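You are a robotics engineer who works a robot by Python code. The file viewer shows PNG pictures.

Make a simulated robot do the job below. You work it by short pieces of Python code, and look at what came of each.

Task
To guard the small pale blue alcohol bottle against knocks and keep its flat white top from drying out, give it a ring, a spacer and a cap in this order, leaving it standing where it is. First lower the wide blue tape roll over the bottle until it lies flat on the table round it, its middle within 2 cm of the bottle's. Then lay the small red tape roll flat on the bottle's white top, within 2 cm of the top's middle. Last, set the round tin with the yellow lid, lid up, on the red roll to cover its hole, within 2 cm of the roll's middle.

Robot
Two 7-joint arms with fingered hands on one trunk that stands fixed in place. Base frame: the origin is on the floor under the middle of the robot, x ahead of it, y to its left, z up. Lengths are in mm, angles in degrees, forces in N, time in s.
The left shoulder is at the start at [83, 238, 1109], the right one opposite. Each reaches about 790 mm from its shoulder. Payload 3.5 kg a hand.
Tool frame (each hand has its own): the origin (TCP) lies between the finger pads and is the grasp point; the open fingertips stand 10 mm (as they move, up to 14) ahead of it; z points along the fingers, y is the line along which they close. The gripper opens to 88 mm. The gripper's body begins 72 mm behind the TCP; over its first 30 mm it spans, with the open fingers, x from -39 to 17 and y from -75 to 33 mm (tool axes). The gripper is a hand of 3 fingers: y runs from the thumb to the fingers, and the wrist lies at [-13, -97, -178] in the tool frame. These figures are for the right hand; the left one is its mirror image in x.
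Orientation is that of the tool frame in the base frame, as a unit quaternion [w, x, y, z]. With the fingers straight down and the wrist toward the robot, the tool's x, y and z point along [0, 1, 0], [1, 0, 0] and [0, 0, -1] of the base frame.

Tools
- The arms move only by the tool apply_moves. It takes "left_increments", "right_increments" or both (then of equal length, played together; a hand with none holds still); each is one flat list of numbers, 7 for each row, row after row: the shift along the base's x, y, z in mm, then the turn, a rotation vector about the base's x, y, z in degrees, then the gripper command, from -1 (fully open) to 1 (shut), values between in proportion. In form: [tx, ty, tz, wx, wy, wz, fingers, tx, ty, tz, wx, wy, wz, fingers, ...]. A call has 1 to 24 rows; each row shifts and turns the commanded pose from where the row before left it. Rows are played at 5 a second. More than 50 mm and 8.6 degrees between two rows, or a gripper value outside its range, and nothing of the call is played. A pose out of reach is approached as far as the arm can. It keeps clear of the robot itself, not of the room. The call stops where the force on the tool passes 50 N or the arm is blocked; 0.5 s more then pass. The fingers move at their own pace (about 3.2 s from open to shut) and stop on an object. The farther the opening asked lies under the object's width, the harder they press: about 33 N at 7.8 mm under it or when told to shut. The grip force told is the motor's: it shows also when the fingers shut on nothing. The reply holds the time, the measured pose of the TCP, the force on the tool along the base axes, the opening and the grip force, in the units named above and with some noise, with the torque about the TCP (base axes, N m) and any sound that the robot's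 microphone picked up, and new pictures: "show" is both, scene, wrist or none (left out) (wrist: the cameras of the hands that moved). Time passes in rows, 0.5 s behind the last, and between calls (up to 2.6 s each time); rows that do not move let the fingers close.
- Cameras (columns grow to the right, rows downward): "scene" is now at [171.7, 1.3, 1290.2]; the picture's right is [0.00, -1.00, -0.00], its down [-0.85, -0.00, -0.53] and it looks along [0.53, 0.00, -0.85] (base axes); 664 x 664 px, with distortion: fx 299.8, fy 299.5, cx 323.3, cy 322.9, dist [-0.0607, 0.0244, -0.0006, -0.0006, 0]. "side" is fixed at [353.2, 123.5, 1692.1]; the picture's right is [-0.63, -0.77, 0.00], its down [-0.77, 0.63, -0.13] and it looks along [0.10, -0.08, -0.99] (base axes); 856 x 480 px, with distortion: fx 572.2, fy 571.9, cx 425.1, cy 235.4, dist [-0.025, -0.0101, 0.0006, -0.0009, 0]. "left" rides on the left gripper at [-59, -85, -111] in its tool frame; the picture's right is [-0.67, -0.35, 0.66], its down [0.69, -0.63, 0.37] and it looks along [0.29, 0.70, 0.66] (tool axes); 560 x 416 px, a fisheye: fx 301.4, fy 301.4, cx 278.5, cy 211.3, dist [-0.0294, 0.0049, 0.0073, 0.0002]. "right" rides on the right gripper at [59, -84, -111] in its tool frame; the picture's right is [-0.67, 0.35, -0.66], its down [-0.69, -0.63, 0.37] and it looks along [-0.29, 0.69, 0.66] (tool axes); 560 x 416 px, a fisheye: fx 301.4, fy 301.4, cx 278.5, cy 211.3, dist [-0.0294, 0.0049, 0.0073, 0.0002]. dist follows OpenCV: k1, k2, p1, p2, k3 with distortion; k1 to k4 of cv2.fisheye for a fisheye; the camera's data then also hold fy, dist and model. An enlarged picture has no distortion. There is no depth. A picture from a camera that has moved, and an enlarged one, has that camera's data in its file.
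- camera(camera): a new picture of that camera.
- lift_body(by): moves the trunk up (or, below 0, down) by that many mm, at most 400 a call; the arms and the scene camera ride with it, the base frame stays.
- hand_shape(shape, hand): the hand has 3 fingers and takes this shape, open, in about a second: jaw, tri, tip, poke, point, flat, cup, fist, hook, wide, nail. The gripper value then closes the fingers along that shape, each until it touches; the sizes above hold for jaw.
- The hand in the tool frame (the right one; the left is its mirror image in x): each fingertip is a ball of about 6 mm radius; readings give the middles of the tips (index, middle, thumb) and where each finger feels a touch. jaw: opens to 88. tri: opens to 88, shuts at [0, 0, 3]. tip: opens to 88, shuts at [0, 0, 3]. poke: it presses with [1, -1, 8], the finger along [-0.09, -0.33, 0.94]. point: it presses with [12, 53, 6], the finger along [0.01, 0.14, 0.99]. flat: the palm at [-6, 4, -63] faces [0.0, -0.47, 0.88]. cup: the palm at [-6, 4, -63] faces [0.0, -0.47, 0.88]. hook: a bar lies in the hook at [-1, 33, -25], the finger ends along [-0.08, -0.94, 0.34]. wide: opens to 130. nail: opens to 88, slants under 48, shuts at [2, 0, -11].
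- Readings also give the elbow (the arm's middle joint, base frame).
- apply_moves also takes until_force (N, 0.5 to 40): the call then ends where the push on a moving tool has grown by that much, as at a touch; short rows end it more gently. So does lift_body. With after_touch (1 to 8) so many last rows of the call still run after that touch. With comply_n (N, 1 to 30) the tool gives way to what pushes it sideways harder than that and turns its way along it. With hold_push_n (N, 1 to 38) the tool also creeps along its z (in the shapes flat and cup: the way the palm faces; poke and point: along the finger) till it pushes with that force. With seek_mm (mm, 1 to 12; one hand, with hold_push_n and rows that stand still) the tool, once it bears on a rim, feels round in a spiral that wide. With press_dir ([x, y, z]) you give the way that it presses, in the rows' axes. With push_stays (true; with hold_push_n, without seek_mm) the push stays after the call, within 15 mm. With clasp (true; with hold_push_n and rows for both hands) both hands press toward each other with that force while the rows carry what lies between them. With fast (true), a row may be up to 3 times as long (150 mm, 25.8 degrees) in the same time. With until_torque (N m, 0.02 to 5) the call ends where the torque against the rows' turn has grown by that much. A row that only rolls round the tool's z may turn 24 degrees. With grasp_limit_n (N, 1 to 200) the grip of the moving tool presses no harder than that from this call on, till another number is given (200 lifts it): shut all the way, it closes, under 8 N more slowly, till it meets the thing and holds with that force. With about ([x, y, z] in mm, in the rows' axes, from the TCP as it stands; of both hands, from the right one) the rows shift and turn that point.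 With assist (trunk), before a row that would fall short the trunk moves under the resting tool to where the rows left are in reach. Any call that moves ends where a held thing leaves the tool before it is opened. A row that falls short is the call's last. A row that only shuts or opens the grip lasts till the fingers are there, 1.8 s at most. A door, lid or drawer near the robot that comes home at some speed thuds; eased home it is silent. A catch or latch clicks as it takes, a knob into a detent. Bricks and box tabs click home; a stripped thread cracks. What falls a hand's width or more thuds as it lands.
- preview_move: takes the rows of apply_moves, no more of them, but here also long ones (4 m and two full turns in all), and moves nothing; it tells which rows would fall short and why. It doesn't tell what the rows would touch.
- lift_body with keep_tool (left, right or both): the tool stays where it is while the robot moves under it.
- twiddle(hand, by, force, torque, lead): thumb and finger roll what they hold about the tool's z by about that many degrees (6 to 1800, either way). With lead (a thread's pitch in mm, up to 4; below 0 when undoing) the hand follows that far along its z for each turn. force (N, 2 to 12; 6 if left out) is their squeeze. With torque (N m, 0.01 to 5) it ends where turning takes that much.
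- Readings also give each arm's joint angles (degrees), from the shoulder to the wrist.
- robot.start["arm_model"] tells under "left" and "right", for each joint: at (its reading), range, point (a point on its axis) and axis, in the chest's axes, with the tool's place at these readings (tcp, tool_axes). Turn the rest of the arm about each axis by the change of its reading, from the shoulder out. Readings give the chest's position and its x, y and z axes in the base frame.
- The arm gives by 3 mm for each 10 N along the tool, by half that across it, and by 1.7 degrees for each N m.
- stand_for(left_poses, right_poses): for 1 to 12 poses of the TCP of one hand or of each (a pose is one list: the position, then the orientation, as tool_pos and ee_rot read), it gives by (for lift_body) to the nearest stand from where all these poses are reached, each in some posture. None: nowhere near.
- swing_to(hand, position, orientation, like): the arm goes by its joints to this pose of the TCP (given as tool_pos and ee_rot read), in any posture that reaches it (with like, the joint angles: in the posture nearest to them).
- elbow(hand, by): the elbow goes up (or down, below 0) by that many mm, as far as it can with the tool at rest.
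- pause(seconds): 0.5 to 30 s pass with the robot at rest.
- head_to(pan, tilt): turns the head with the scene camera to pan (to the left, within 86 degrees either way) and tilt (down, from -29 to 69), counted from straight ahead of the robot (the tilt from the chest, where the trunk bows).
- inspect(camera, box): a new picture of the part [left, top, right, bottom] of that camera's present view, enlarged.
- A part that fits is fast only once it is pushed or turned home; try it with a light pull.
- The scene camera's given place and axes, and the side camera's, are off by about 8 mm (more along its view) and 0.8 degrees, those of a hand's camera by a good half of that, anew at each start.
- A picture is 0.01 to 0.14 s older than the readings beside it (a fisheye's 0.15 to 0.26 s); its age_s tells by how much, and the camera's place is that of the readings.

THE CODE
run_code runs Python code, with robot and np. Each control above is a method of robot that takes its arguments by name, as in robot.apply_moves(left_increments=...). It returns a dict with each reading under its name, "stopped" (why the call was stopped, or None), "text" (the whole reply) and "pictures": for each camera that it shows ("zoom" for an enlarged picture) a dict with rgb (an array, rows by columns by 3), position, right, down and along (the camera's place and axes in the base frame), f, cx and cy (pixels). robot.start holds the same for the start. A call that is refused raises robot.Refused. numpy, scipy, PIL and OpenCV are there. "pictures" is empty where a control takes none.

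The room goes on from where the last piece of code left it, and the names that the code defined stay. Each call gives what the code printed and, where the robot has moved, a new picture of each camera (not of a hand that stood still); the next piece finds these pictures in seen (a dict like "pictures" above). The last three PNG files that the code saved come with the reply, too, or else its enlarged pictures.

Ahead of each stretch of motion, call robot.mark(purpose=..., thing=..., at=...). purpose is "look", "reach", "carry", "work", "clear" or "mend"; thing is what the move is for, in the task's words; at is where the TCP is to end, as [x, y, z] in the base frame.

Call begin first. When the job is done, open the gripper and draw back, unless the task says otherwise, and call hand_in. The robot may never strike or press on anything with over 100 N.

Request:
begin()

```text
The code runs in /workdir/runs/start0.
time: 0.0
left_tool_pos: [419.8, 286.6, 1050.8]
left_ee_rot: [0.0, 0.706, 0.708, -0.001]
left_wrist_force: [0.3, -0.1, -0.2]
left_moment: [-0.02, -0.01, -0.01]
left_width: 87.7
left_grip_force: 0.1
left_shape: jaw
left_fingertips: [[-4.7, 49.5, 2.0], [9.3, 50.1, 2.8], [0.2, -50.5, 1.5]]
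left_joint angles: [54.2, 100.5, -18.2, 135.9, 111.5, -92.5, 87.2]
left_elbow: [148.6, 523.8, 1179.2]
right_tool_pos: [394.2, -92.0, 1092.8]
right_ee_rot: [0.001, 0.707, 0.707, 0.0]
right_wrist_force: [1.0, 0.2, 1.0]
right_moment: [0.0, 0.0, 0.02]
right_width: 87.6
right_grip_force: 0.0
right_shape: jaw
right_fingertips: [[5.4, 48.1, 1.6], [-9.6, 50.6, 3.5], [0.7, -50.2, 0.7]]
right_joint angles: [122.7, 65.9, -71.7, 134.3, 123.0, -109.8, 132.0]
right_elbow: [296.5, -392.7, 1276.1]
trunk travel left (down, up): [-189.0, 265.0]
chest position: [29.0, -0.2, 1109.3]
chest axes: [[0.9822, -0.0001, -0.1876], [0.0, 1.0, -0.0007], [0.1876, 0.0007, 0.9822]]
head pan, tilt: [0.2, 47.3]
at 0 s; pictures: scene, right, left, side
```

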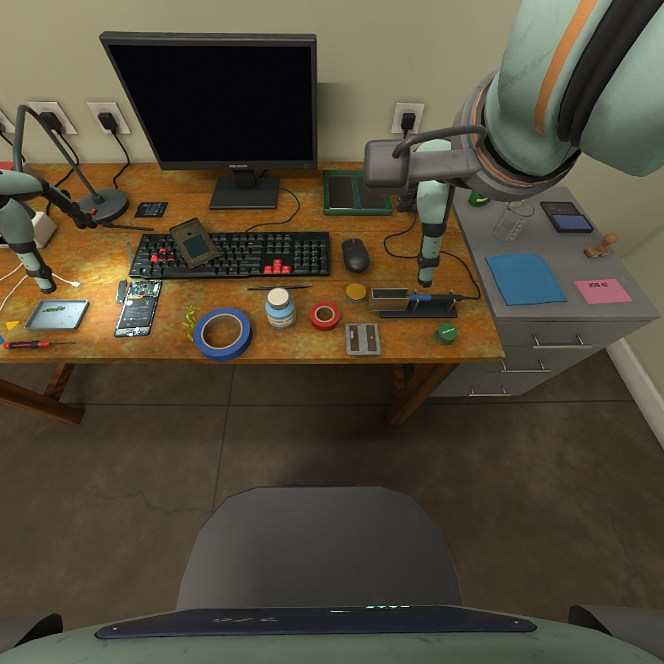

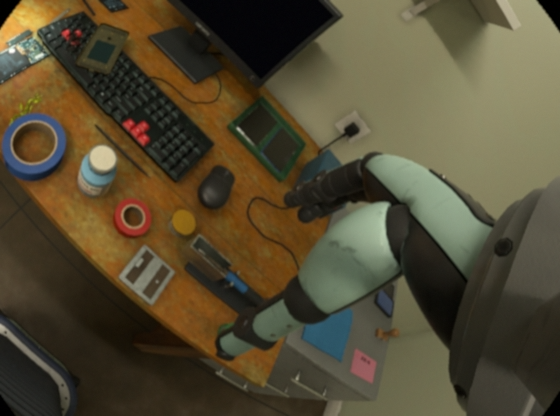

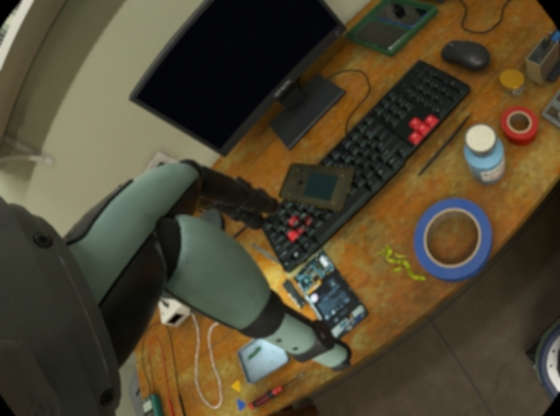

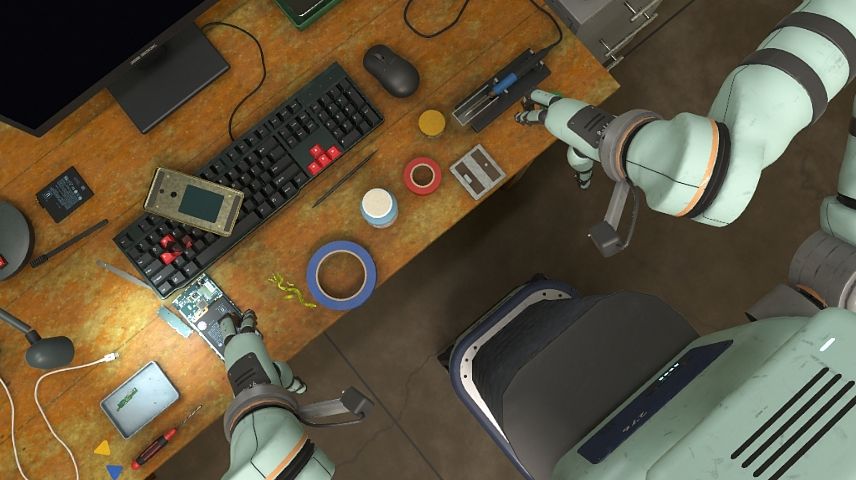

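```python
from PIL import Image
import cv2, json
S=robot.start
print(S.keys())
for k,p in S['pictures'].items():
    print(k,{a:(b if a!='rgb' else b.shape) for a,b in p.items()})
print(S['arm_model'])
Z={}
def zoom(cam,box,name):
    r=robot.inspect(camera=cam,box=box)
    p=r['pictures']['zoom']; Z[name]=p
    Image.fromarray(p['rgb']).save(name+'.png')
    print(name,{a:(b if a!='rgb' else b.shape) for a,b in p.items()})
    return p
zoom('scene',[180,230,400,400],'sc1')
zoom('side',[280,90,520,330],'sd1')
```

```text
dict_keys(['stopped', 'text', 'time', 'left_tool_pos', 'left_ee_rot', 'left_wrist_force', 'left_moment', 'left_width', 'left_grip_force', 'left_shape', 'left_fingertips', 'left_joint angles', 'left_elbow', 'right_tool_pos', 'right_ee_rot', 'right_wrist_force', 'right_moment', 'right_width', 'right_grip_force', 'right_shape', 'right_fingertips', 'right_joint angles', 'right_elbow', 'trunk travel left (down, up)', 'chest position', 'chest axes', 'head pan, tilt', 'pictures', 'arm_model'])
scene {'position': array([ 171.7,    1.3, 1290.2]), 'right': array([ 4.2e-03, -1.0e+00, -1.0e-04]), 'down': array([-0.8489, -0.0036, -0.5286]), 'along': array([ 0.5286,  0.0023, -0.8489]), 'f': 299.8, 'cx': 323.3, 'cy': 322.9, 'fy': 299.5, 'dist': array([-0.0607,  0.0244, -0.0006, -0.0006,  0.    ]), 'model': 'radial', 'age_s': 0.046, 'rgb': (664, 664, 3)}
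right {'position': array([ 311.4,  -33.5, 1203.9]), 'right': array([ 0.35  , -0.6678,  0.657 ]), 'down': array([-0.6281, -0.6876, -0.3643]), 'along': array([ 0.695 , -0.2851, -0.6601]), 'f': 301.4, 'cx': 278.5, 'cy': 211.3, 'fy': 301.4, 'dist': array([-0.0294,  0.0049,  0.0073,  0.0002]), 'model': 'fisheye', 'age_s': 0.23, 'rgb': (416, 560, 3)}
left {'position': array([ 337.2,  227.3, 1162.1]), 'right': array([-0.3485, -0.6711, -0.6545]), 'down': array([-0.6315,  0.6841, -0.3651]), 'along': array([ 0.6927,  0.286 , -0.662 ]), 'f': 301.4, 'cx': 278.5, 'cy': 211.3, 'fy': 301.4, 'dist': array([-0.0294,  0.0049,  0.0073,  0.0002]), 'model': 'fisheye', 'age_s': 0.17, 'rgb': (416, 560, 3)}
side {'position': array([ 353.2,  123.5, 1692.1]), 'right': array([-0.633 , -0.7741,  0.    ]), 'down': array([-0.7674,  0.6275, -0.1313]), 'along': array([ 0.1016, -0.0831, -0.9913]), 'f': 572.2, 'cx': 425.1, 'cy': 235.4, 'fy': 571.9, 'dist': array([-0.025 , -0.0101,  0.0006, -0.0009,  0.    ]), 'model': 'radial', 'age_s': 0.047, 'rgb': (480, 856, 3)}
{'left': {'at': [54.21, 100.54, -18.15, 135.9, 111.52, -92.52, 87.16], 'range': [[-66.0, 170.0], [-23.0, 147.0], [-147.0, 147.0], [2.0, 144.0], [-164.0, 164.0], [-164.0, 164.0], [-172.0, 172.0]], 'point': [[36.7, 172.2, 0.9], [52.8, 237.1, 8.9], [61.2, 324.7, 29.6], [104.1, 522.8, 94.1], [167.8, 461.0, 130.5], [263.7, 297.5, 173.5], [304.5, 297.5, 136.6]], 'axis': [[0.001, -0.9551, -0.2962], [0.5827, -0.2402, 0.7764], [-0.0931, -0.9688, -0.2298], [0.5856, 0.1334, -0.7995], [-0.4935, 0.8412, -0.2211], [-0.9509, -0.0438, -0.3065], [-0.7421, -0.001, 0.6703]], 'slides': [False, False, False, False, False, False, False], 'tcp': [392.5, 285.0, 17.2], 'tool_axes': [[-0.001, 1.0, 0.0003], [0.9819, 0.001, 0.1893], [0.1893, 0.0005, -0.9819]]}, 'right':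 {'at': [122.68, 65.86, -71.68, 134.31, 123.03, -109.85, 131.95], 'range': [[-66.0, 170.0], [-23.0, 147.0], [-147.0, 147.0], [2.0, 144.0], [-164.0, 164.0], [-164.0, 164.0], [-172.0, 172.0]], 'point': [[36.7, -173.8, 0.6], [53.4, -232.2, 29.9], [103.5, -287.5, 80.9], [232.7, -393.7, 212.3], [245.5, -299.6, 225.3], [229.9, -106.4, 209.6], [270.7, -106.4, 172.8]], 'axis': [[-0.0007, -0.9556, 0.2948], [0.5423, -0.2481, -0.8028], [0.5543, -0.6124, 0.5637], [-0.7132, -0.0004, 0.7009], [-0.0802, 0.9935, -0.0811], [0.802, 0.5799, 0.1431], [0.7425, 0.0009, -0.6698]], 'slides': [False, False, False, False, False, False, False], 'tcp': [358.8, -93.6, 53.4], 'tool_axes': [[-0.0012, 1.0, -0.0001], [0.9818, 0.0012, 0.1899], [0.1899, 0.0002, -0.9818]]}}
sc1 {'position': array([ 171.7,    1.3, 1290.2]), 'right': array([ 4.2e-03, -1.0e+00, -1.0e-04]), 'down': array([-0.8489, -0.0036, -0.5286]), 'along': array([ 0.5286,  0.0023, -0.8489]), 'f': 891.9, 'cx': 433.4, 'cy': 355.8, 'age_s': 0.046, 'rgb': (664, 664, 3)}
sd1 {'position': array([ 353.2,  123.5, 1692.1]), 'right': array([-0.633 , -0.7741,  0.    ]), 'down': array([-0.7674,  0.6275, -0.1313]), 'along': array([ 0.1016, -0.0831, -0.9913]), 'f': 1138.4, 'cx': 477.9, 'cy': 290.4, 'age_s': 0.047, 'rgb': (479, 856, 3)}
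at 0 s; pictures: sc1.png, sd1.png
```

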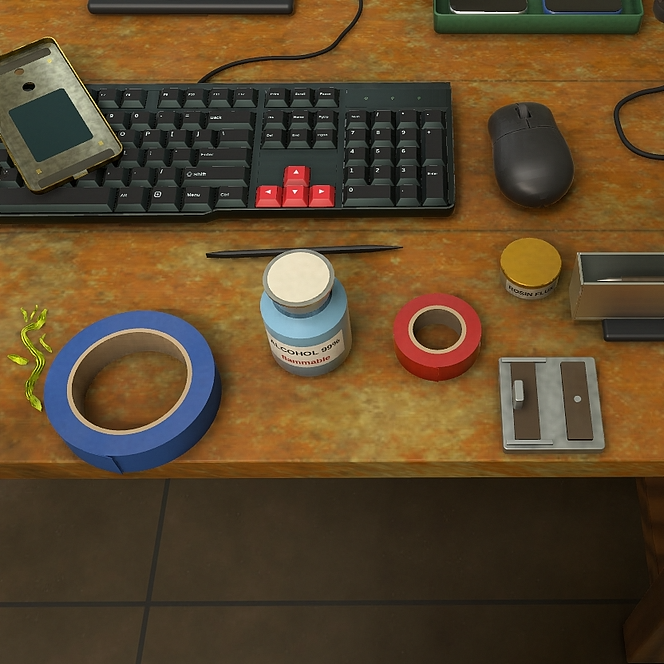

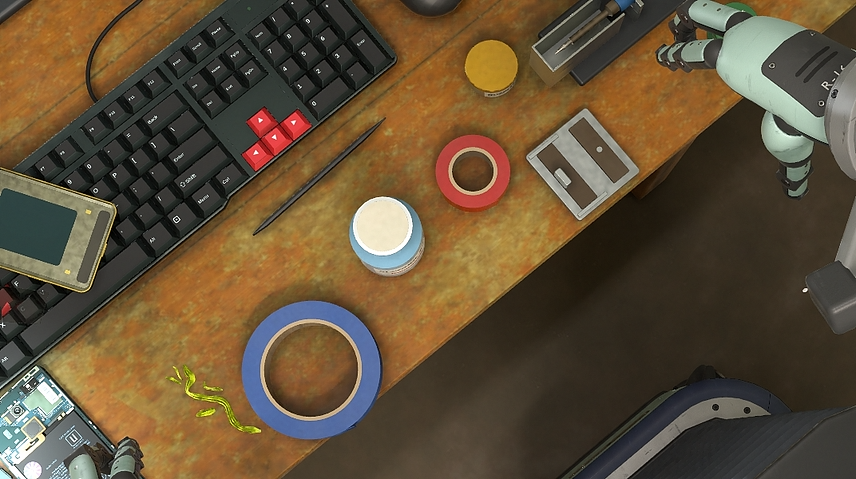

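```python
zoom('scene',[185,275,305,370],'scA')
zoom('scene',[295,270,385,360],'scB')
zoom('side',[290,180,430,320],'sdA')
```

```text
scA {'position': array([ 171.7,    1.3, 1290.2]), 'right': array([ 4.2e-03, -1.0e+00, -1.0e-04]), 'down': array([-0.8489, -0.0036, -0.5286]), 'along': array([ 0.5286,  0.0023, -0.8489]), 'f': 1635.5, 'cx': 764.0, 'cy': 333.7, 'age_s': 0.046, 'rgb': (664, 664, 3)}
scB {'position': array([ 171.7,    1.3, 1290.2]), 'right': array([ 4.2e-03, -1.0e+00, -1.0e-04]), 'down': array([-0.8489, -0.0036, -0.5286]), 'along': array([ 0.5286,  0.0023, -0.8489]), 'f': 2201.3, 'cx': 208.5, 'cy': 390.1, 'age_s': 0.046, 'rgb': (664, 664, 3)}
sdA {'position': array([ 353.2,  123.5, 1692.1]), 'right': array([-0.633 , -0.7741,  0.    ]), 'down': array([-0.7674,  0.6275, -0.1313]), 'along': array([ 0.1016, -0.0831, -0.9913]), 'f': 1954.2, 'cx': 650.5, 'cy': 189.6, 'age_s': 0.047, 'rgb': (479, 856, 3)}
at 0 s; pictures: scA.png, scB.png, sdA.png
```

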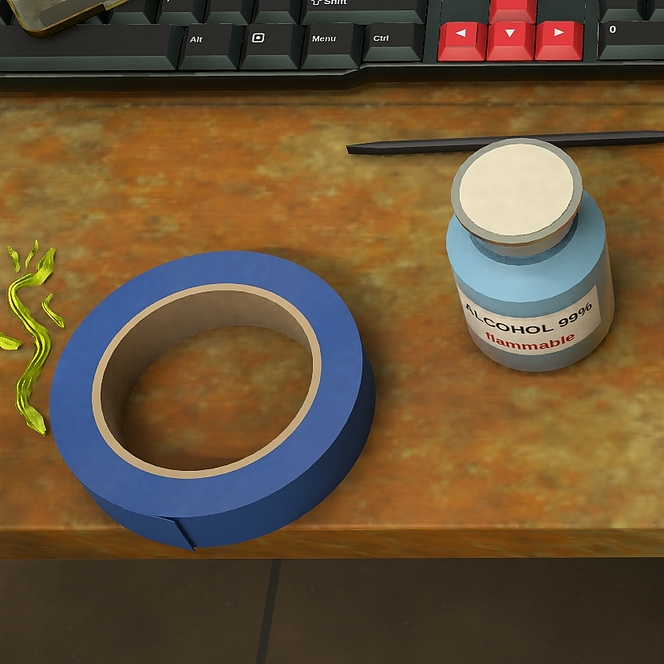

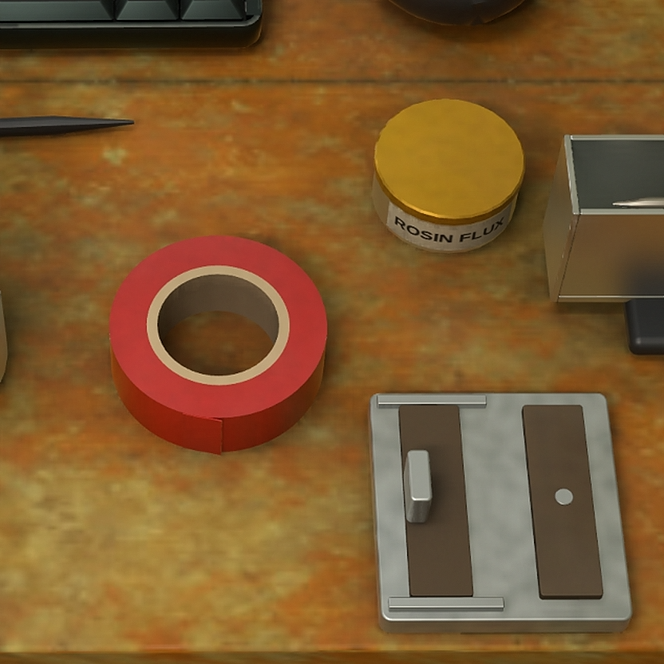

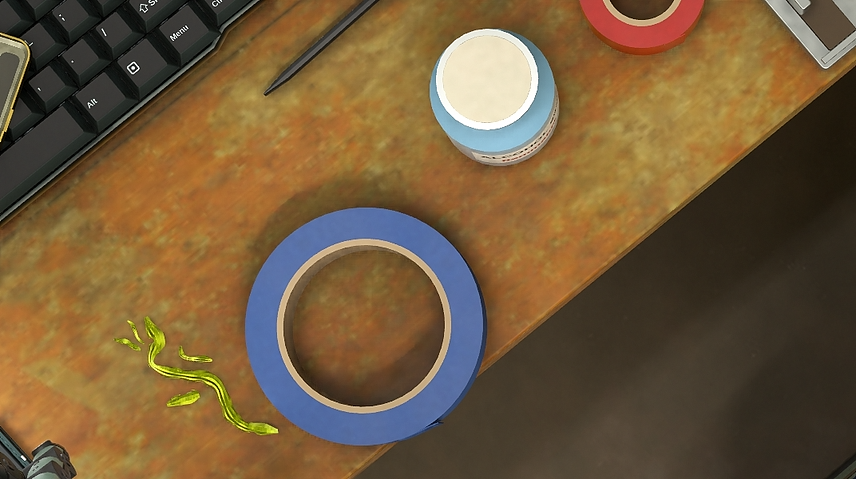

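```python
zoom('side',[370,100,490,210],'sdB')
zoom('left',[400,60,560,290],'lA')
zoom('right',[0,100,210,260],'rA')
```

```text
sdB {'position': array([ 353.2,  123.5, 1692.1]), 'right': array([-0.633 , -0.7741,  0.    ]), 'down': array([-0.7674,  0.6275, -0.1313]), 'along': array([ 0.1016, -0.0831, -0.9913]), 'f': 2482.2, 'cx': 406.4, 'cy': 589.1, 'age_s': 0.047, 'rgb': (479, 856, 3)}
lA {'position': array([ 337.2,  227.3, 1162.1]), 'right': array([-0.3485, -0.6711, -0.6545]), 'down': array([-0.6315,  0.6841, -0.3651]), 'along': array([ 0.6927,  0.286 , -0.662 ]), 'f': 435.1, 'cx': -170.2, 'cy': 382.7, 'age_s': 0.17, 'rgb': (560, 560, 3)}
rA {'position': array([ 311.4,  -33.5, 1203.9]), 'right': array([ 0.35  , -0.6678,  0.657 ]), 'down': array([-0.6281, -0.6876, -0.3643]), 'along': array([ 0.695 , -0.2851, -0.6601]), 'f': 446.8, 'cx': 663.6, 'cy': 358.1, 'age_s': 0.23, 'rgb': (560, 560, 3)}
at 0 s; pictures: sdB.png, lA.png, rA.png
```

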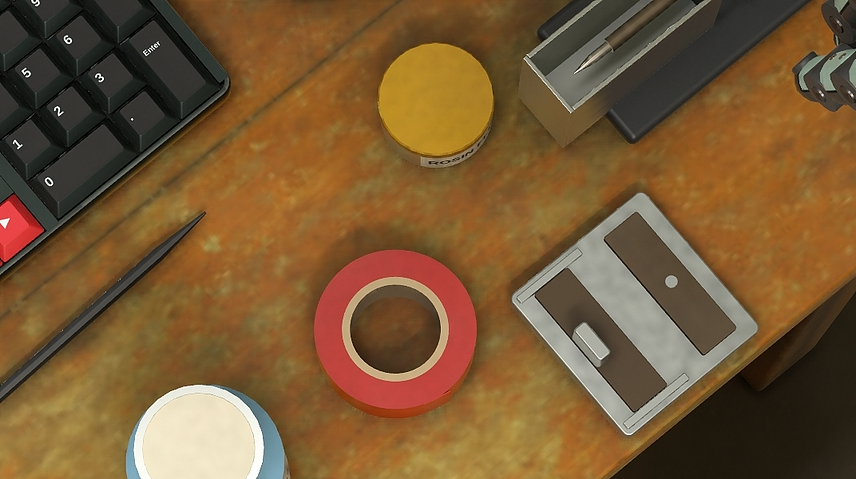

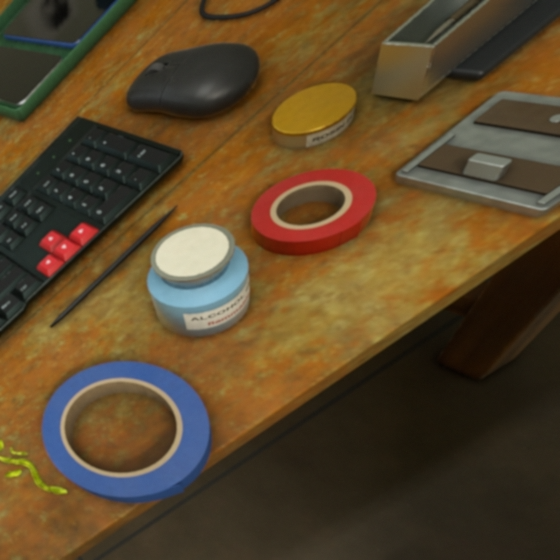

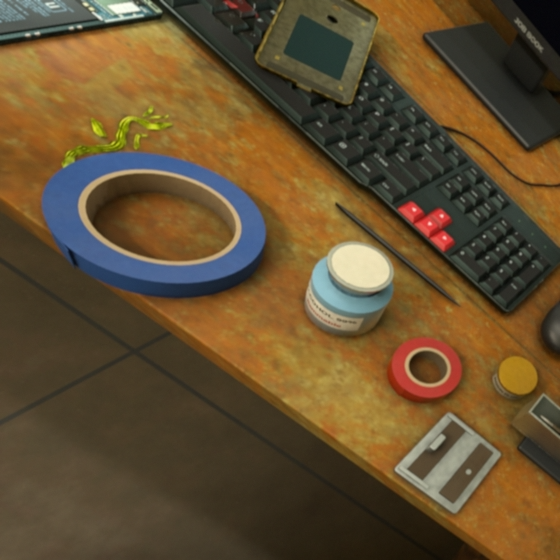

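```python
from scipy.optimize import least_squares
from scipy.spatial.transform import Rotation as Rot
def ray(p,u,v):
    if p.get('model')=='fisheye':
        K=np.array([[p['f'],0,p['cx']],[0,p['fy'],p['cy']],[0,0,1]])
        x,y=cv2.fisheye.undistortPoints(np.array([[[u,v]]],float),K,np.array(p['dist'],float))[0,0]
    elif p.get('model')=='radial':
        K=np.array([[p['f'],0,p['cx']],[0,p['fy'],p['cy']],[0,0,1]])
        x,y=cv2.undistortPoints(np.array([[[u,v]]],float),K,np.array(p['dist'],float))[0,0]
    else:
        x=(u-p['cx'])/p['f']; y=(v-p['cy'])/p['f']
    d=x*p['right']+y*p['down']+p['along']
    return np.array(p['position'],float),d/np.linalg.norm(d)
def tri(rs):
    A=np.zeros((3,3));b=np.zeros(3)
    for o,d in rs:
        M=np.eye(3)-np.outer(d,d);A+=M;b+=M@o
    X=np.linalg.solve(A,b)
    return X,[round(float(np.linalg.norm(np.cross(X-o,d))),1) for o,d in rs]
obs={
 'blue':[('scA',207,378),('sdA',364,326),('lA',122,426),('rA',161,215)],
 'bottle':[('scA',517,189),('sdA',487,79),('lA',193,253),('rA',360,267)],
 'red':[('scB',218,324),('sdB',395.5,329),('lA',312,205),('rA',427,367)],
 'tin':[('scB',449,158),('sdB',436,99),('lA',314,108),('rA',517,374)],
 'spL':[('scA',346,149),('sdA',265,94),('lA',52,325),('rA',336,204)],
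 'spR':[('scB',135,122),('sdB',206,212),('lA',177,206),('rA',459,304)],
 'dot':[('scB',564,496),('sdB',671,281),('rA',469,471)],
}
for k,o in obs.items():
    rs=[ray(Z[n],u,v) for n,u,v in o]
    print(k,*tri(rs),'| hands',tri(rs[2:]) if len(rs)>3 else None,'| fixed',tri(rs[:2]))
zoom('side',[490,70,630,200],'sdR')
zoom('side',[190,290,330,420],'sdL')
zoom('scene',[380,190,480,300],'scR')
```

```text
blue [475.73695608 196.33159271 777.2014743 ] [9.7, 8.0, 4.8, 3.2] | hands (array([474.70326307, 194.3104522 , 777.47781807]), [3.5, 3.5]) | fixed (array([476.96903028, 198.37823498, 776.4845502 ]), [8.7, 8.7])
bottle [522.98063883  81.52379586 825.93299457] [9.0, 7.0, 4.9, 3.2] | hands (array([522.39347173,  79.62611911, 824.52848628]), [3.6, 3.6]) | fixed (array([523.97524439,  83.22362612, 826.85055388]), [7.8, 7.8])
red [523.50429281  -8.40687186 765.38502394] [8.8, 7.5, 5.2, 2.8] | hands (array([521.85623375,  -9.7535052 , 765.79107843]), [3.7, 3.7]) | fixed (array([526.50714372,  -7.30919631, 761.746884  ]), [7.9, 7.9])
tin [584.06603606 -77.67220262 765.09890297] [8.5, 7.7, 5.6, 2.4] | hands (array([580.52948311, -77.55454315, 768.14783831]), [3.7, 3.7]) | fixed (array([588.82982358, -77.71620901, 758.9001588 ]), [7.7, 7.7])
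spL [599.81782686 165.87722239 752.8252647 ] [11.8, 7.3, 4.4, 4.1] | hands (array([600.36805387, 162.98757789, 750.48892435]), [2.8, 2.8]) | fixed (array([599.69195122, 168.62674458, 754.95285077]), [9.3, 9.3])
spR [609.64569256  17.99345421 750.57732966] [8.6, 8.0, 5.1, 3.1] | hands (array([607.34493544,  17.53934026, 752.42143766]), [4.0, 4.0]) | fixed (array([612.10935947,  18.67246934, 747.94264387]), [8.2, 8.2])
dot [ 478.17416579 -105.78925753  747.36120808] [8.3, 6.5, 2.4] | hands None | fixed (array([ 477.22550412, -105.02444367,  747.16459791]), [7.3, 7.3])
sdR {'position': array([ 353.2,  123.5, 1692.1]), 'right': array([-0.633 , -0.7741,  0.    ]), 'down': array([-0.7674,  0.6275, -0.1313]), 'along': array([ 0.1016, -0.0831, -0.9913]), 'f': 2089.4, 'cx': -67.7, 'cy': 608.5, 'age_s': 0.047, 'rgb': (479, 856, 3)}
sdL {'position': array([ 353.2,  123.5, 1692.1]), 'right': array([-0.633 , -0.7741,  0.    ]), 'down': array([-0.7674,  0.6275, -0.1313]), 'along': array([ 0.1016, -0.0831, -0.9913]), 'f': 2089.4, 'cx': 1033.5, 'cy': -199.6, 'age_s': 0.047, 'rgb': (479, 856, 3)}
scR {'position': array([ 171.7,    1.3, 1290.2]), 'right': array([ 4.2e-03, -1.0e+00, -1.0e-04]), 'down': array([-0.8489, -0.0036, -0.5286]), 'along': array([ 0.5286,  0.0023, -0.8489]), 'f': 1758.1, 'cx': -305.9, 'cy': 798.6, 'age_s': 0.046, 'rgb': (664, 664, 3)}
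at 0 s; pictures: sdR.png, sdL.png, scR.png
```

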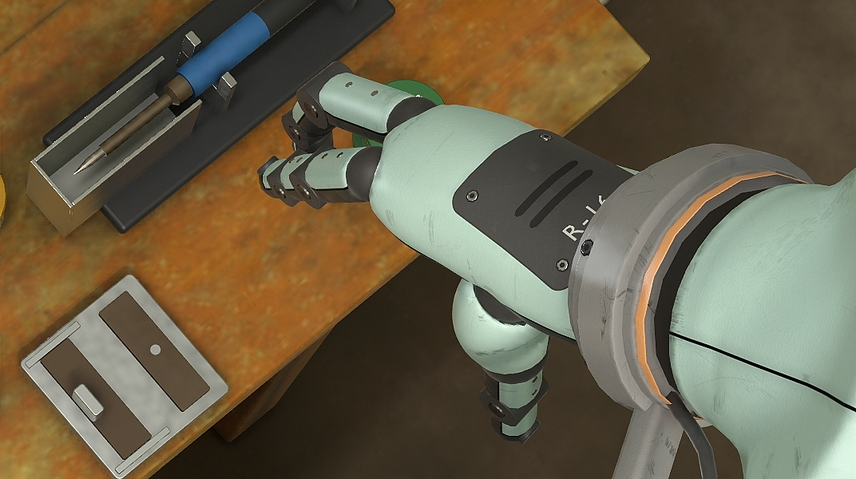

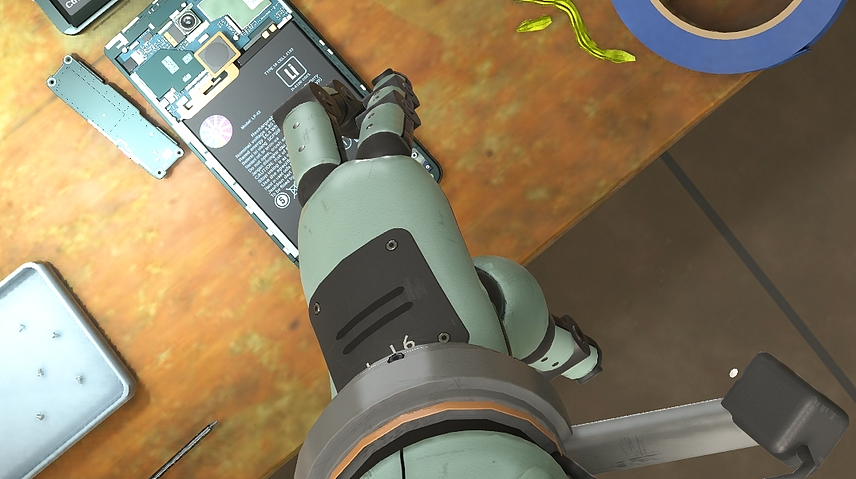

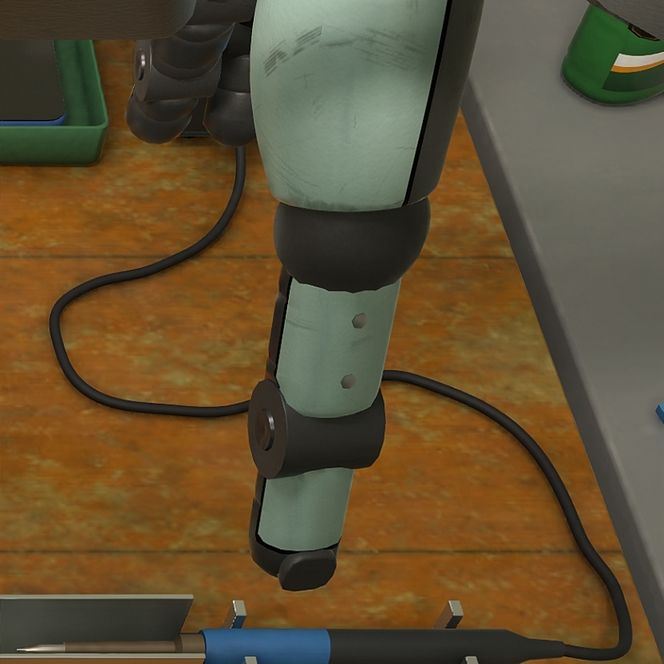

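```python
def proj(p,X):
    X=np.atleast_2d(np.array(X,float))-p['position']
    c=np.stack([X@p['right'],X@p['down'],X@p['along']],1)
    if p.get('model')=='fisheye':
        r=np.hypot(c[:,0],c[:,1]);th=np.arctan2(r,c[:,2]);k=p['dist']
        td=th*(1+k[0]*th**2+k[1]*th**4+k[2]*th**6+k[3]*th**8)
        s=td/np.maximum(r,1e-9)
        return np.stack([p['f']*c[:,0]*s+p['cx'],p['fy']*c[:,1]*s+p['cy']],1)
    x=c[:,0]/c[:,2];y=c[:,1]/c[:,2]
    if p.get('model')=='radial':
        k1,k2,p1,p2,k3=p['dist'];r2=x*x+y*y;g=1+k1*r2+k2*r2**2+k3*r2**3
        x,y=x*g+2*p1*x*y+p2*(r2+2*x*x),y*g+p1*(r2+2*y*y)+2*p2*x*y
        return np.stack([p['f']*x+p['cx'],p['fy']*y+p['cy']],1)
    return np.stack([p['f']*x+p['cx'],p['f']*y+p['cy']],1)
def Rq(q): return Rot.from_quat([q[1],q[2],q[3],q[0]])
def tips(r,h): return np.array(r[h+'_tool_pos'])+Rq(r[h+'_ee_rot']).apply(np.array(r[h+'_fingertips']))
print(tips(S,'right'),tips(S,'left'))
zoom('scene',[10,190,120,305],'scL')
zoom('left',[240,180,370,380],'lT')
zoom('right',[200,170,340,370],'rT')
def ov(n,pts,r=6):
    p=Z[n];im=p['rgb'].copy()
    for X in pts:
        u,v=proj(p,X)[0];d=(X-p['position'])@p['along']
        print(n,round(u),round(v),round(r*p['f']/d))
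        cv2.circle(im,(int(round(u)),int(round(v))),int(r*p['f']/d),(255,0,255),1)
    return im
a=np.hstack([ov('scL',tips(S,'left')),ov('scR',tips(S,'right'))]);Image.fromarray(a).save('a.png')
a=np.vstack([ov('sdL',tips(S,'left')),ov('sdR',tips(S,'right'))]);Image.fromarray(a).save('b.png')
a=np.hstack([ov('lT',tips(S,'left')),ov('rT',tips(S,'right'))]);Image.fromarray(a).save('c.png')
```

```text
[[ 442.30222037  -86.60222037 1091.26039918]
 [ 444.80489027 -101.60489027 1089.38515543]
 [ 344.00104101  -91.30104101 1092.02800713]] [[ 469.31022786  282.03716901 1048.73652942]
 [ 469.86947707  296.03766256 1047.91590726]
 [ 369.29756797  286.65506817 1049.3712499 ]]
scL {'position': array([ 171.7,    1.3, 1290.2]), 'right': array([ 4.2e-03, -1.0e+00, -1.0e-04]), 'down': array([-0.8489, -0.0036, -0.5286]), 'along': array([ 0.5286,  0.0023, -0.8489]), 'f': 1667.2, 'cx': 1813.6, 'cy': 765.4, 'age_s': 0.046, 'rgb': (664, 664, 3)}
lT {'position': array([ 337.2,  227.3, 1162.1]), 'right': array([-0.3485, -0.6711, -0.6545]), 'down': array([-0.6315,  0.6841, -0.3651]), 'along': array([ 0.6927,  0.286 , -0.662 ]), 'f': 729.6, 'cx': 202.4, 'cy': 78.7, 'age_s': 0.17, 'rgb': (560, 560, 3)}
rT {'position': array([ 311.4,  -33.5, 1203.9]), 'right': array([ 0.35  , -0.6678,  0.657 ]), 'down': array([-0.6281, -0.6876, -0.3643]), 'along': array([ 0.695 , -0.2851, -0.6601]), 'f': 751.0, 'cx': 305.1, 'cy': 106.1, 'age_s': 0.23, 'rgb': (560, 560, 3)}
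scL 530 187 28
scL 469 188 27
scL 281 542 32
scR 196 98 34
scR 276 98 34
scR 327 519 41
sdL 389 112 20
sdL 352 140 20
sdL 577 383 20
sdR 289 201 20
sdR 321 166 20
sdR 520 441 20
lT 168 60 24
lT 134 98 23
lT 348 473 38
rT 335 87 25
rT 373 125 24
rT 149 505 40
at 0 s; pictures: a.png, b.png, c.png
```

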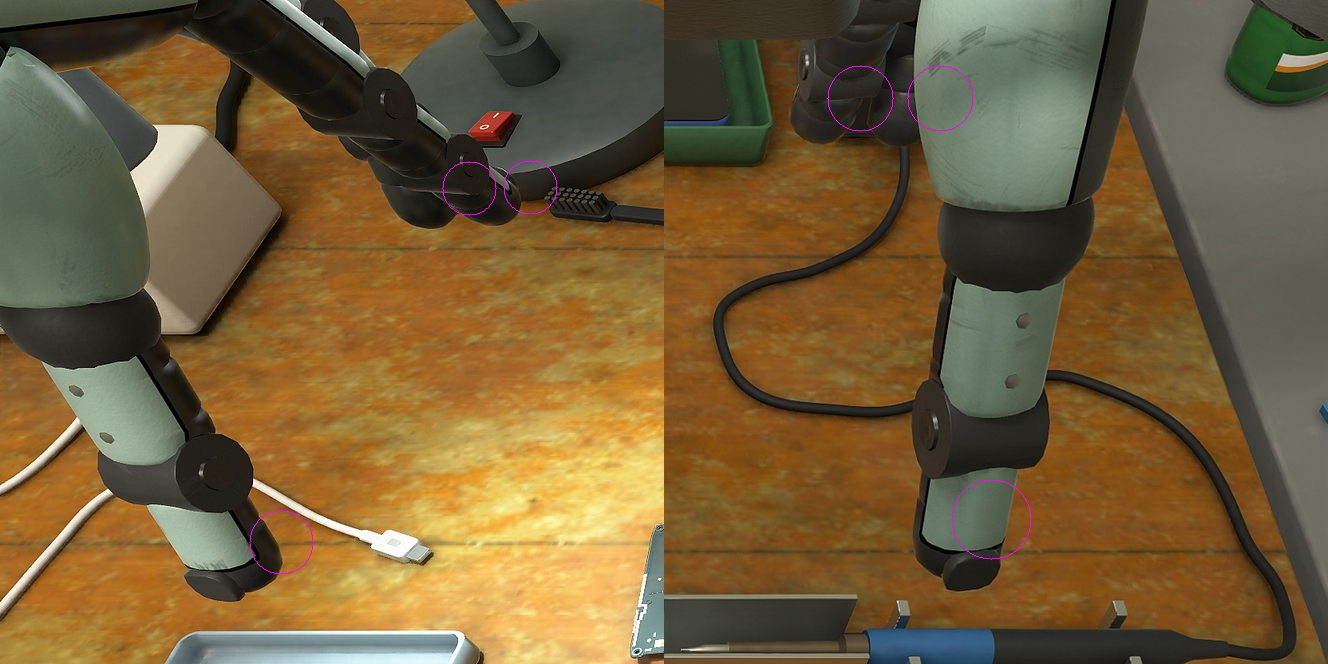

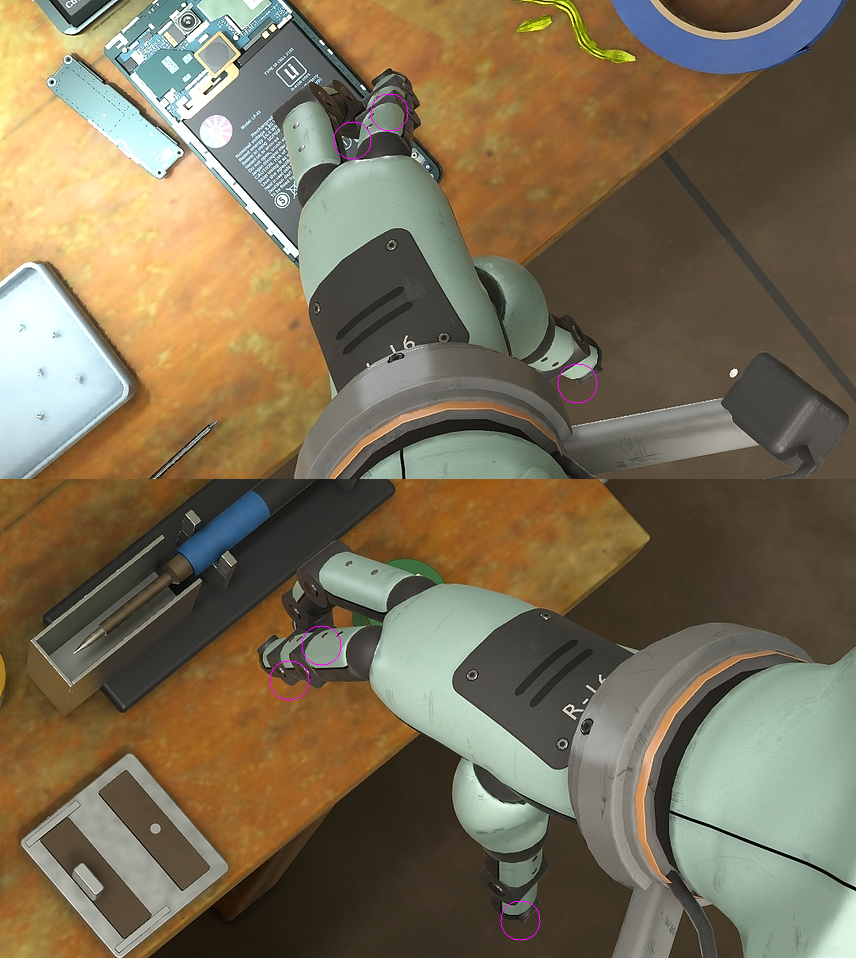

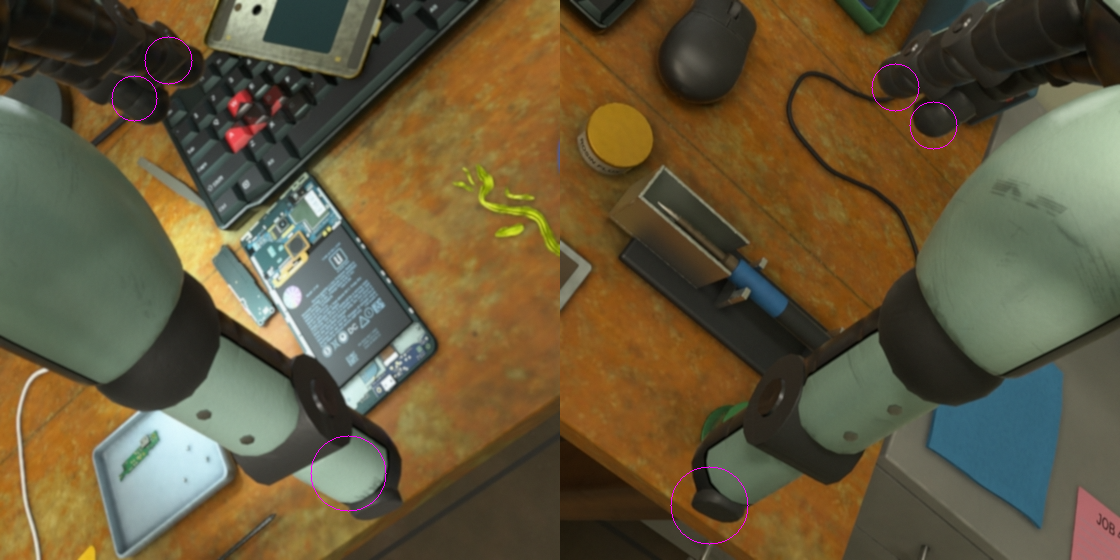

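```python
P0=S['pictures']
def ortho(p,z=748,x0=430,x1=950,y0=-320,y1=620,s=1.0):
    xs=np.arange(x1,x0,-s);ys=np.arange(y1,y0,-s)
    Y,X=np.meshgrid(ys,xs)
    uv=proj(p,np.stack([X.ravel(),Y.ravel(),np.full(X.size,z)],1)).astype(np.float32)
    return cv2.remap(p['rgb'],uv[:,0].reshape(X.shape),uv[:,1].reshape(X.shape),cv2.INTER_CUBIC),X,Y
O={k:ortho(p) for k,p in P0.items()}
a=np.vstack([np.hstack([O['scene'][0],O['side'][0]]),np.hstack([O['left'][0],O['right'][0]])])
Image.fromarray(a).save('a.png')
def prep(im):
    g=im.astype(np.float32)
    return cv2.GaussianBlur(g,(0,0),1.5)-cv2.GaussianBlur(g,(0,0),8)
G={k:prep(v[0]) for k,v in O.items()}
X,Y=O['side'][1:]
tracks=[];w=16;m=28
for i in range(w+m,X.shape[0]-w-m,14):
    for j in range(w+m,X.shape[1]-w-m,14):
        T=G['side'][i-w:i+w+1,j-w:j+w+1]
        c=O['side'][0][i-w-3:i+w+4,j-w-3:j+w+4].astype(int)
        wood=((c[...,0]-c[...,2])>45)&(c[...,0]>c[...,1])&(c[...,1]>c[...,2]+15)
        if wood.mean()<0.97: continue
        t={'side':proj(P0['side'],[X[i,j],Y[i,j],748])[0]}
        for k in ['scene','left','right']:
            R=cv2.matchTemplate(G[k][i-w-m:i+w+m+1,j-w-m:j+w+m+1],T,cv2.TM_CCOEFF_NORMED)
            _,mx,_,(b,a_)=cv2.minMaxLoc(R)
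            if mx>0.7 and 0<a_<2*m and 0<b<2*m:
                da=0.5*(R[a_-1,b]-R[a_+1,b])/(R[a_-1,b]-2*mx+R[a_+1,b]);db=0.5*(R[a_,b-1]-R[a_,b+1])/(R[a_,b-1]-2*mx+R[a_,b+1])
                t[k]=proj(P0[k],[X[i,j]-(a_+da-m),Y[i,j]-(b+db-m),748])[0]
        if len(t)>1: tracks.append(([X[i,j],Y[i,j]],t))
print(len(tracks),{k:sum(k in t for _,t in tracks) for k in P0})
```

```text
441 {'scene': 389, 'right': 320, 'left': 261, 'side': 441}
at 0 s; pictures: a.png
```

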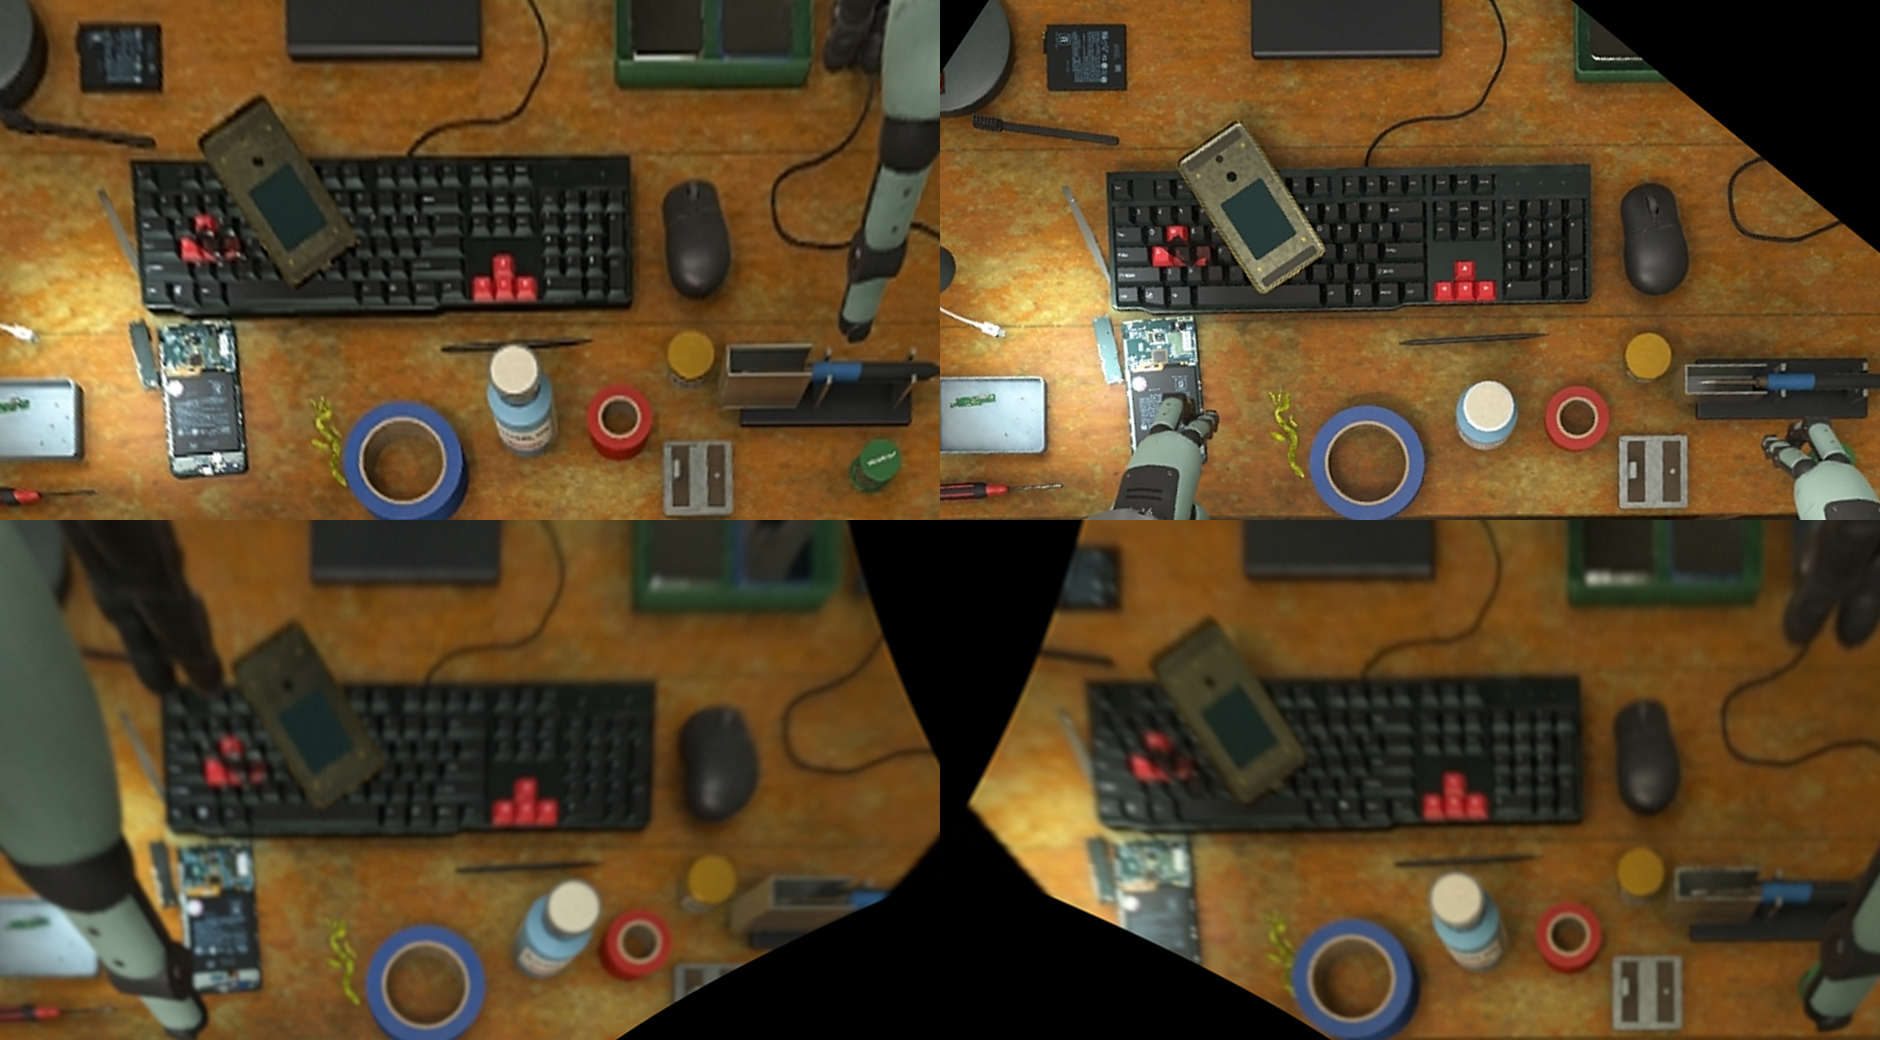

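```python
cams=['scene','side','left','right']
def camof(n): return 'scene' if n.startswith('sc') else 'side' if n.startswith('sd') else 'left' if n.startswith('l') else 'right'
def corr(p,c):
    q=dict(p);M=np.stack([p['right'],p['down'],p['along']],1)
    q['position']=p['position']+M@c[:3]
    M2=M@Rot.from_rotvec(np.radians(c[3:])).as_matrix()
    q['right'],q['down'],q['along']=M2.T
    return q
def ncoord(p,u,v):
    o,d=ray(p,u,v);M=np.stack([p['right'],p['down'],p['along']],1);return np.linalg.solve(M,d)
TL,TR=tips(S,'left'),tips(S,'right')
ctl=[('scL',492,199,TL[0],5),('scL',428,201,TL[1],5),('scL',238,563,TL[2],8),('scR',160,111,TR[0],5),('scR',238,112,TR[1],6),('scR',293,540,TR[2],8),
     ('sdL',582,360,TL[2],6),('sdR',514,422,TR[2],6),('sdR',279,181,TR[0],6),('sdL',390,89,TL[0],6),
     ('lT',181,66,TL[0],6),('lT',147,103,TL[1],6),('lT',364,477,TL[2],10),('rT',338,76,TR[0],6),('rT',376,114,TR[1],6),('rT',168,482,TR[2],10)]
D={k:np.array([ncoord(P0[k],*t[k]) if k in t else [np.nan]*3 for _,t in tracks]) for k in cams}
def res(x,verbose=False):
    C={k:x[6*i:6*i+6] for i,k in enumerate(cams)};zt=x[24];out=[]
    pts=[]
    for k in cams:
        q=corr(P0[k],C[k]);d=D[k]@np.stack([q['right'],q['down'],q['along']],0)
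        pts.append(q['position'][:2]+d[:,:2]*((zt-q['position'][2])/d[:,2])[:,None])
    pts=np.array(pts);e=(pts-np.nanmean(pts,0)).ravel();e=e[~np.isnan(e)]
    if verbose: print('table med',np.median(abs(e)))
    out+=list(e/1.2)
    for k,o in obs.items():
        rs=[ray(corr(Z[n],C[camof(n)]),u,v) for n,u,v in o];Xp,er=tri(rs)
        if verbose: print(k,Xp.round(1),er)
        for o_,d in rs: out+=list(np.cross(Xp-o_,d)/0.8)
    for n,u,v,Xp,s in ctl:
        e=(proj(corr(Z[n],C[camof(n)]),Xp)[0]-[u,v])
        if verbose: print(n,e.round(1),end=';')
        out+=list(e/s)
    for k in cams:
        s=1 if k in('scene','side') else .55
        out+=list(C[k]/(s*np.array([5,5,8,.5,.5,.5])))
    return np.array(out)
x0=np.zeros(25);x0[24]=748
sol=least_squares(res,x0,loss='soft_l1',x_scale=[5,5,5,.5,.5,.5]*4+[5])
res(sol.x,True);print(sol.x[:24].reshape(4,6).round(2),sol.x[24])
print('sd',np.sqrt(np.diag(np.linalg.inv(sol.jac.T@sol.jac))).round(2))
CC={k:sol.x[6*i:6*i+6] for i,k in enumerate(cams)};ZT=sol.x[24]
```

```text
table med 0.15609477566550822
blue [469.1 194.4 785.7] [0.8, 1.6, 1.8, 0.9]
bottle [515.3  80.7 834.5] [1.0, 0.1, 1.3, 0.2]
red [514.8  -8.  775.5] [0.6, 0.3, 0.9, 0.3]
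tin [573.9 -76.3 775.6] [0.5, 0.1, 0.7, 0.8]
spL [591.3 163.8 761.5] [0.9, 0.7, 0.8, 1.0]
spR [599.7  17.7 760.5] [1.4, 0.7, 1.2, 2.0]
dot [ 464.4 -102.   768.5] [0.3, 0.8, 1.1]
scL [-4.3  0.7];scL [-2.1 -0.1];scL [-1.5  1.6];scR [5.9 2.7];scR [6.9 1.8];scR [3.1 0.8];sdL [-10.2   1.3];sdR [-1.4 -5. ];sdR [ 1.9 -5.3];sdL [-8.1  2.6];lT [-1.4 -0.9];lT [-1.3 -1.6];lT [ -5.5 -14.9];rT [-2.1  5.2];rT [-4.6  3.7];rT [ -1.6 -20. ];[[ 1.270e+00 -5.210e+00  9.000e-02 -3.700e-01  6.500e-01  2.800e-01]
 [ 1.510e+00 -3.470e+00  1.180e+00 -9.300e-01  9.000e-02  1.900e-01]
 [-3.310e+00 -1.520e+00 -5.430e+00 -1.300e-01  1.800e-01 -1.100e-01]
 [-5.400e-01  9.800e-01 -1.056e+01 -2.000e-01 -1.000e-02  7.000e-02]] 759.2316717417128
sd [1.01 0.68 0.91 0.08 0.11 0.1  2.24 2.66 2.11 0.2  0.16 0.12 0.73 0.81
 1.42 0.12 0.1  0.09 0.66 0.66 1.17 0.11 0.1  0.08 2.76]
at 0 s; pictures: none, as the robot has not moved
```

```python
ctl_all=list(ctl)
for name,cl in [('none',[]),('fixedonly',ctl_all[:10]),('nothumb',ctl_all[:10]+[ctl_all[i] for i in (10,11,13,14)])]:
    ctl=cl
    sol=least_squares(res,x0,loss='soft_l1',f_scale=2,x_scale=[5,5,5,.5,.5,.5]*4+[5])
    print('==',name);res(sol.x,True);np.set_printoptions(suppress=True);print();print(sol.x[:24].reshape(4,6).round(2),sol.x[24])
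    print('sd',np.sqrt(np.diag(np.linalg.inv(sol.jac.T@sol.jac))).round(2))
CC={k:sol.x[6*i:6*i+6] for i,k in enumerate(cams)};ZT=sol.x[24]
```

```text
== none
table med 0.07606181056144123
blue [ 385.2   84.5 1098.2] [0.3, 0.4, 0.5, 0.3]
bottle [ 399.7   48.9 1113.3] [0.4, 0.1, 0.5, 0.1]
red [ 399.7   21.1 1094.9] [0.2, 0.1, 0.3, 0.1]
tin [ 4.182e+02 -2.000e-01  1.095e+03] [0.2, 0.0, 0.2, 0.3]
spL [ 423.4   74.9 1090.8] [0.3, 0.2, 0.2, 0.3]
spR [ 426.2   29.2 1090.4] [0.4, 0.3, 0.4, 0.6]
dot [ 383.9   -8.4 1092.9] [0.1, 0.3, 0.4]

[[ -21.37  -85.65   92.63   -0.26    0.52    0.18]
 [  51.11    4.59  312.71   -0.89   -0.      0.03]
 [  50.63 -114.4   -70.51    0.05    0.06   -0.3 ]
 [  -5.9   -55.94  -16.16    0.01   -0.07    0.02]] 1090.4870792870154
sd [15.35 15.93  9.84  0.17  0.2   0.17 19.96  4.98 18.27  0.4   0.31  0.19
 20.81  6.8  11.14  0.18  0.16  0.18  4.54 21.54  8.72  0.17  0.18  0.17
 18.43]
== fixedonly
table med 0.18790042832483778
blue [466.5 192.8 790.1] [0.8, 1.6, 1.7, 1.0]
bottle [512.6  80.1 838.1] [1.1, 0.2, 1.5, 0.2]
red [512.1  -7.9 779.6] [0.7, 0.2, 1.0, 0.3]
tin [570.7 -75.6 779.9] [0.5, 0.1, 0.7, 0.8]
spL [587.5 162.5 766.2] [0.9, 0.6, 0.8, 1.0]
spR [596.1  17.8 765. ] [1.4, 0.8, 1.2, 2.0]
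dot [ 462.2 -101.2  773. ] [0.4, 0.8, 1.1]
scL [-3.6  0.5];scL [-1.3 -0.4];scL [-0.9  1.2];scR [6. 4.];scR [7.1 3.1];scR [2.5 2.6];sdL [-17.7   2.4];sdR [-2.7 -6.2];sdR [ 0.  -8.1];sdL [-16.4   2. ];
[[  1.53  -5.49   0.04  -0.39   0.62   0.23]
 [  1.72  -4.1    4.39  -1.02   0.19   0.11]
 [ -1.88  -1.52  -7.08  -0.08   0.18  -0.19]
 [ -0.08   1.1  -11.71  -0.17  -0.07   0.01]] 764.3485077788317
sd [0.93 0.67 0.87 0.08 0.11 0.1  2.17 2.43 2.46 0.18 0.16 0.12 0.94 0.95
 1.53 0.11 0.09 0.1  0.71 0.65 1.16 0.11 0.09 0.09 3.17]
== nothumb
table med 0.1863537939513975
blue [467.1 193.4 789. ] [0.8, 1.6, 1.8, 0.9]
bottle [513.2  80.4 837.2] [1.1, 0.2, 1.4, 0.2]
red [512.6  -7.7 778.6] [0.7, 0.2, 0.9, 0.3]
tin [571.3 -75.6 778.8] [0.5, 0.1, 0.7, 0.8]
spL [588.3 163.  765.1] [0.9, 0.6, 0.7, 1.0]
spR [596.9  17.9 763.9] [1.4, 0.8, 1.2, 2.0]
dot [ 462.5 -101.2  771.9] [0.4, 0.8, 1.1]
scL [-3.1  1. ];scL [-0.8  0.2];scL [0.1 1.7];scR [6.  2.7];scR [7.1 1.7];scR [3.  0.8];sdL [-15.6   2.3];sdR [-2.8 -5.9];sdR [-0.  -7.4];sdL [-14.2   2.6];lT [-4.6 -0.6];lT [-4.1 -1.5];rT [-2.2  4.5];rT [-4.8  2.9];
[[  1.48  -5.29  -0.    -0.39   0.61   0.28]
 [  2.17  -4.69   3.53  -1.06   0.13   0.16]
 [ -2.45  -1.41  -6.72  -0.07   0.18  -0.13]
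 [ -0.38   1.26 -11.45  -0.18  -0.06   0.07]] 763.211425416655
sd [0.93 0.64 0.81 0.08 0.1  0.1  2.11 2.42 1.99 0.18 0.16 0.11 0.76 0.77
 1.35 0.11 0.09 0.09 0.63 0.59 1.09 0.1  0.09 0.08 2.63]
at 0 s; pictures: none, as the robot has not moved
```

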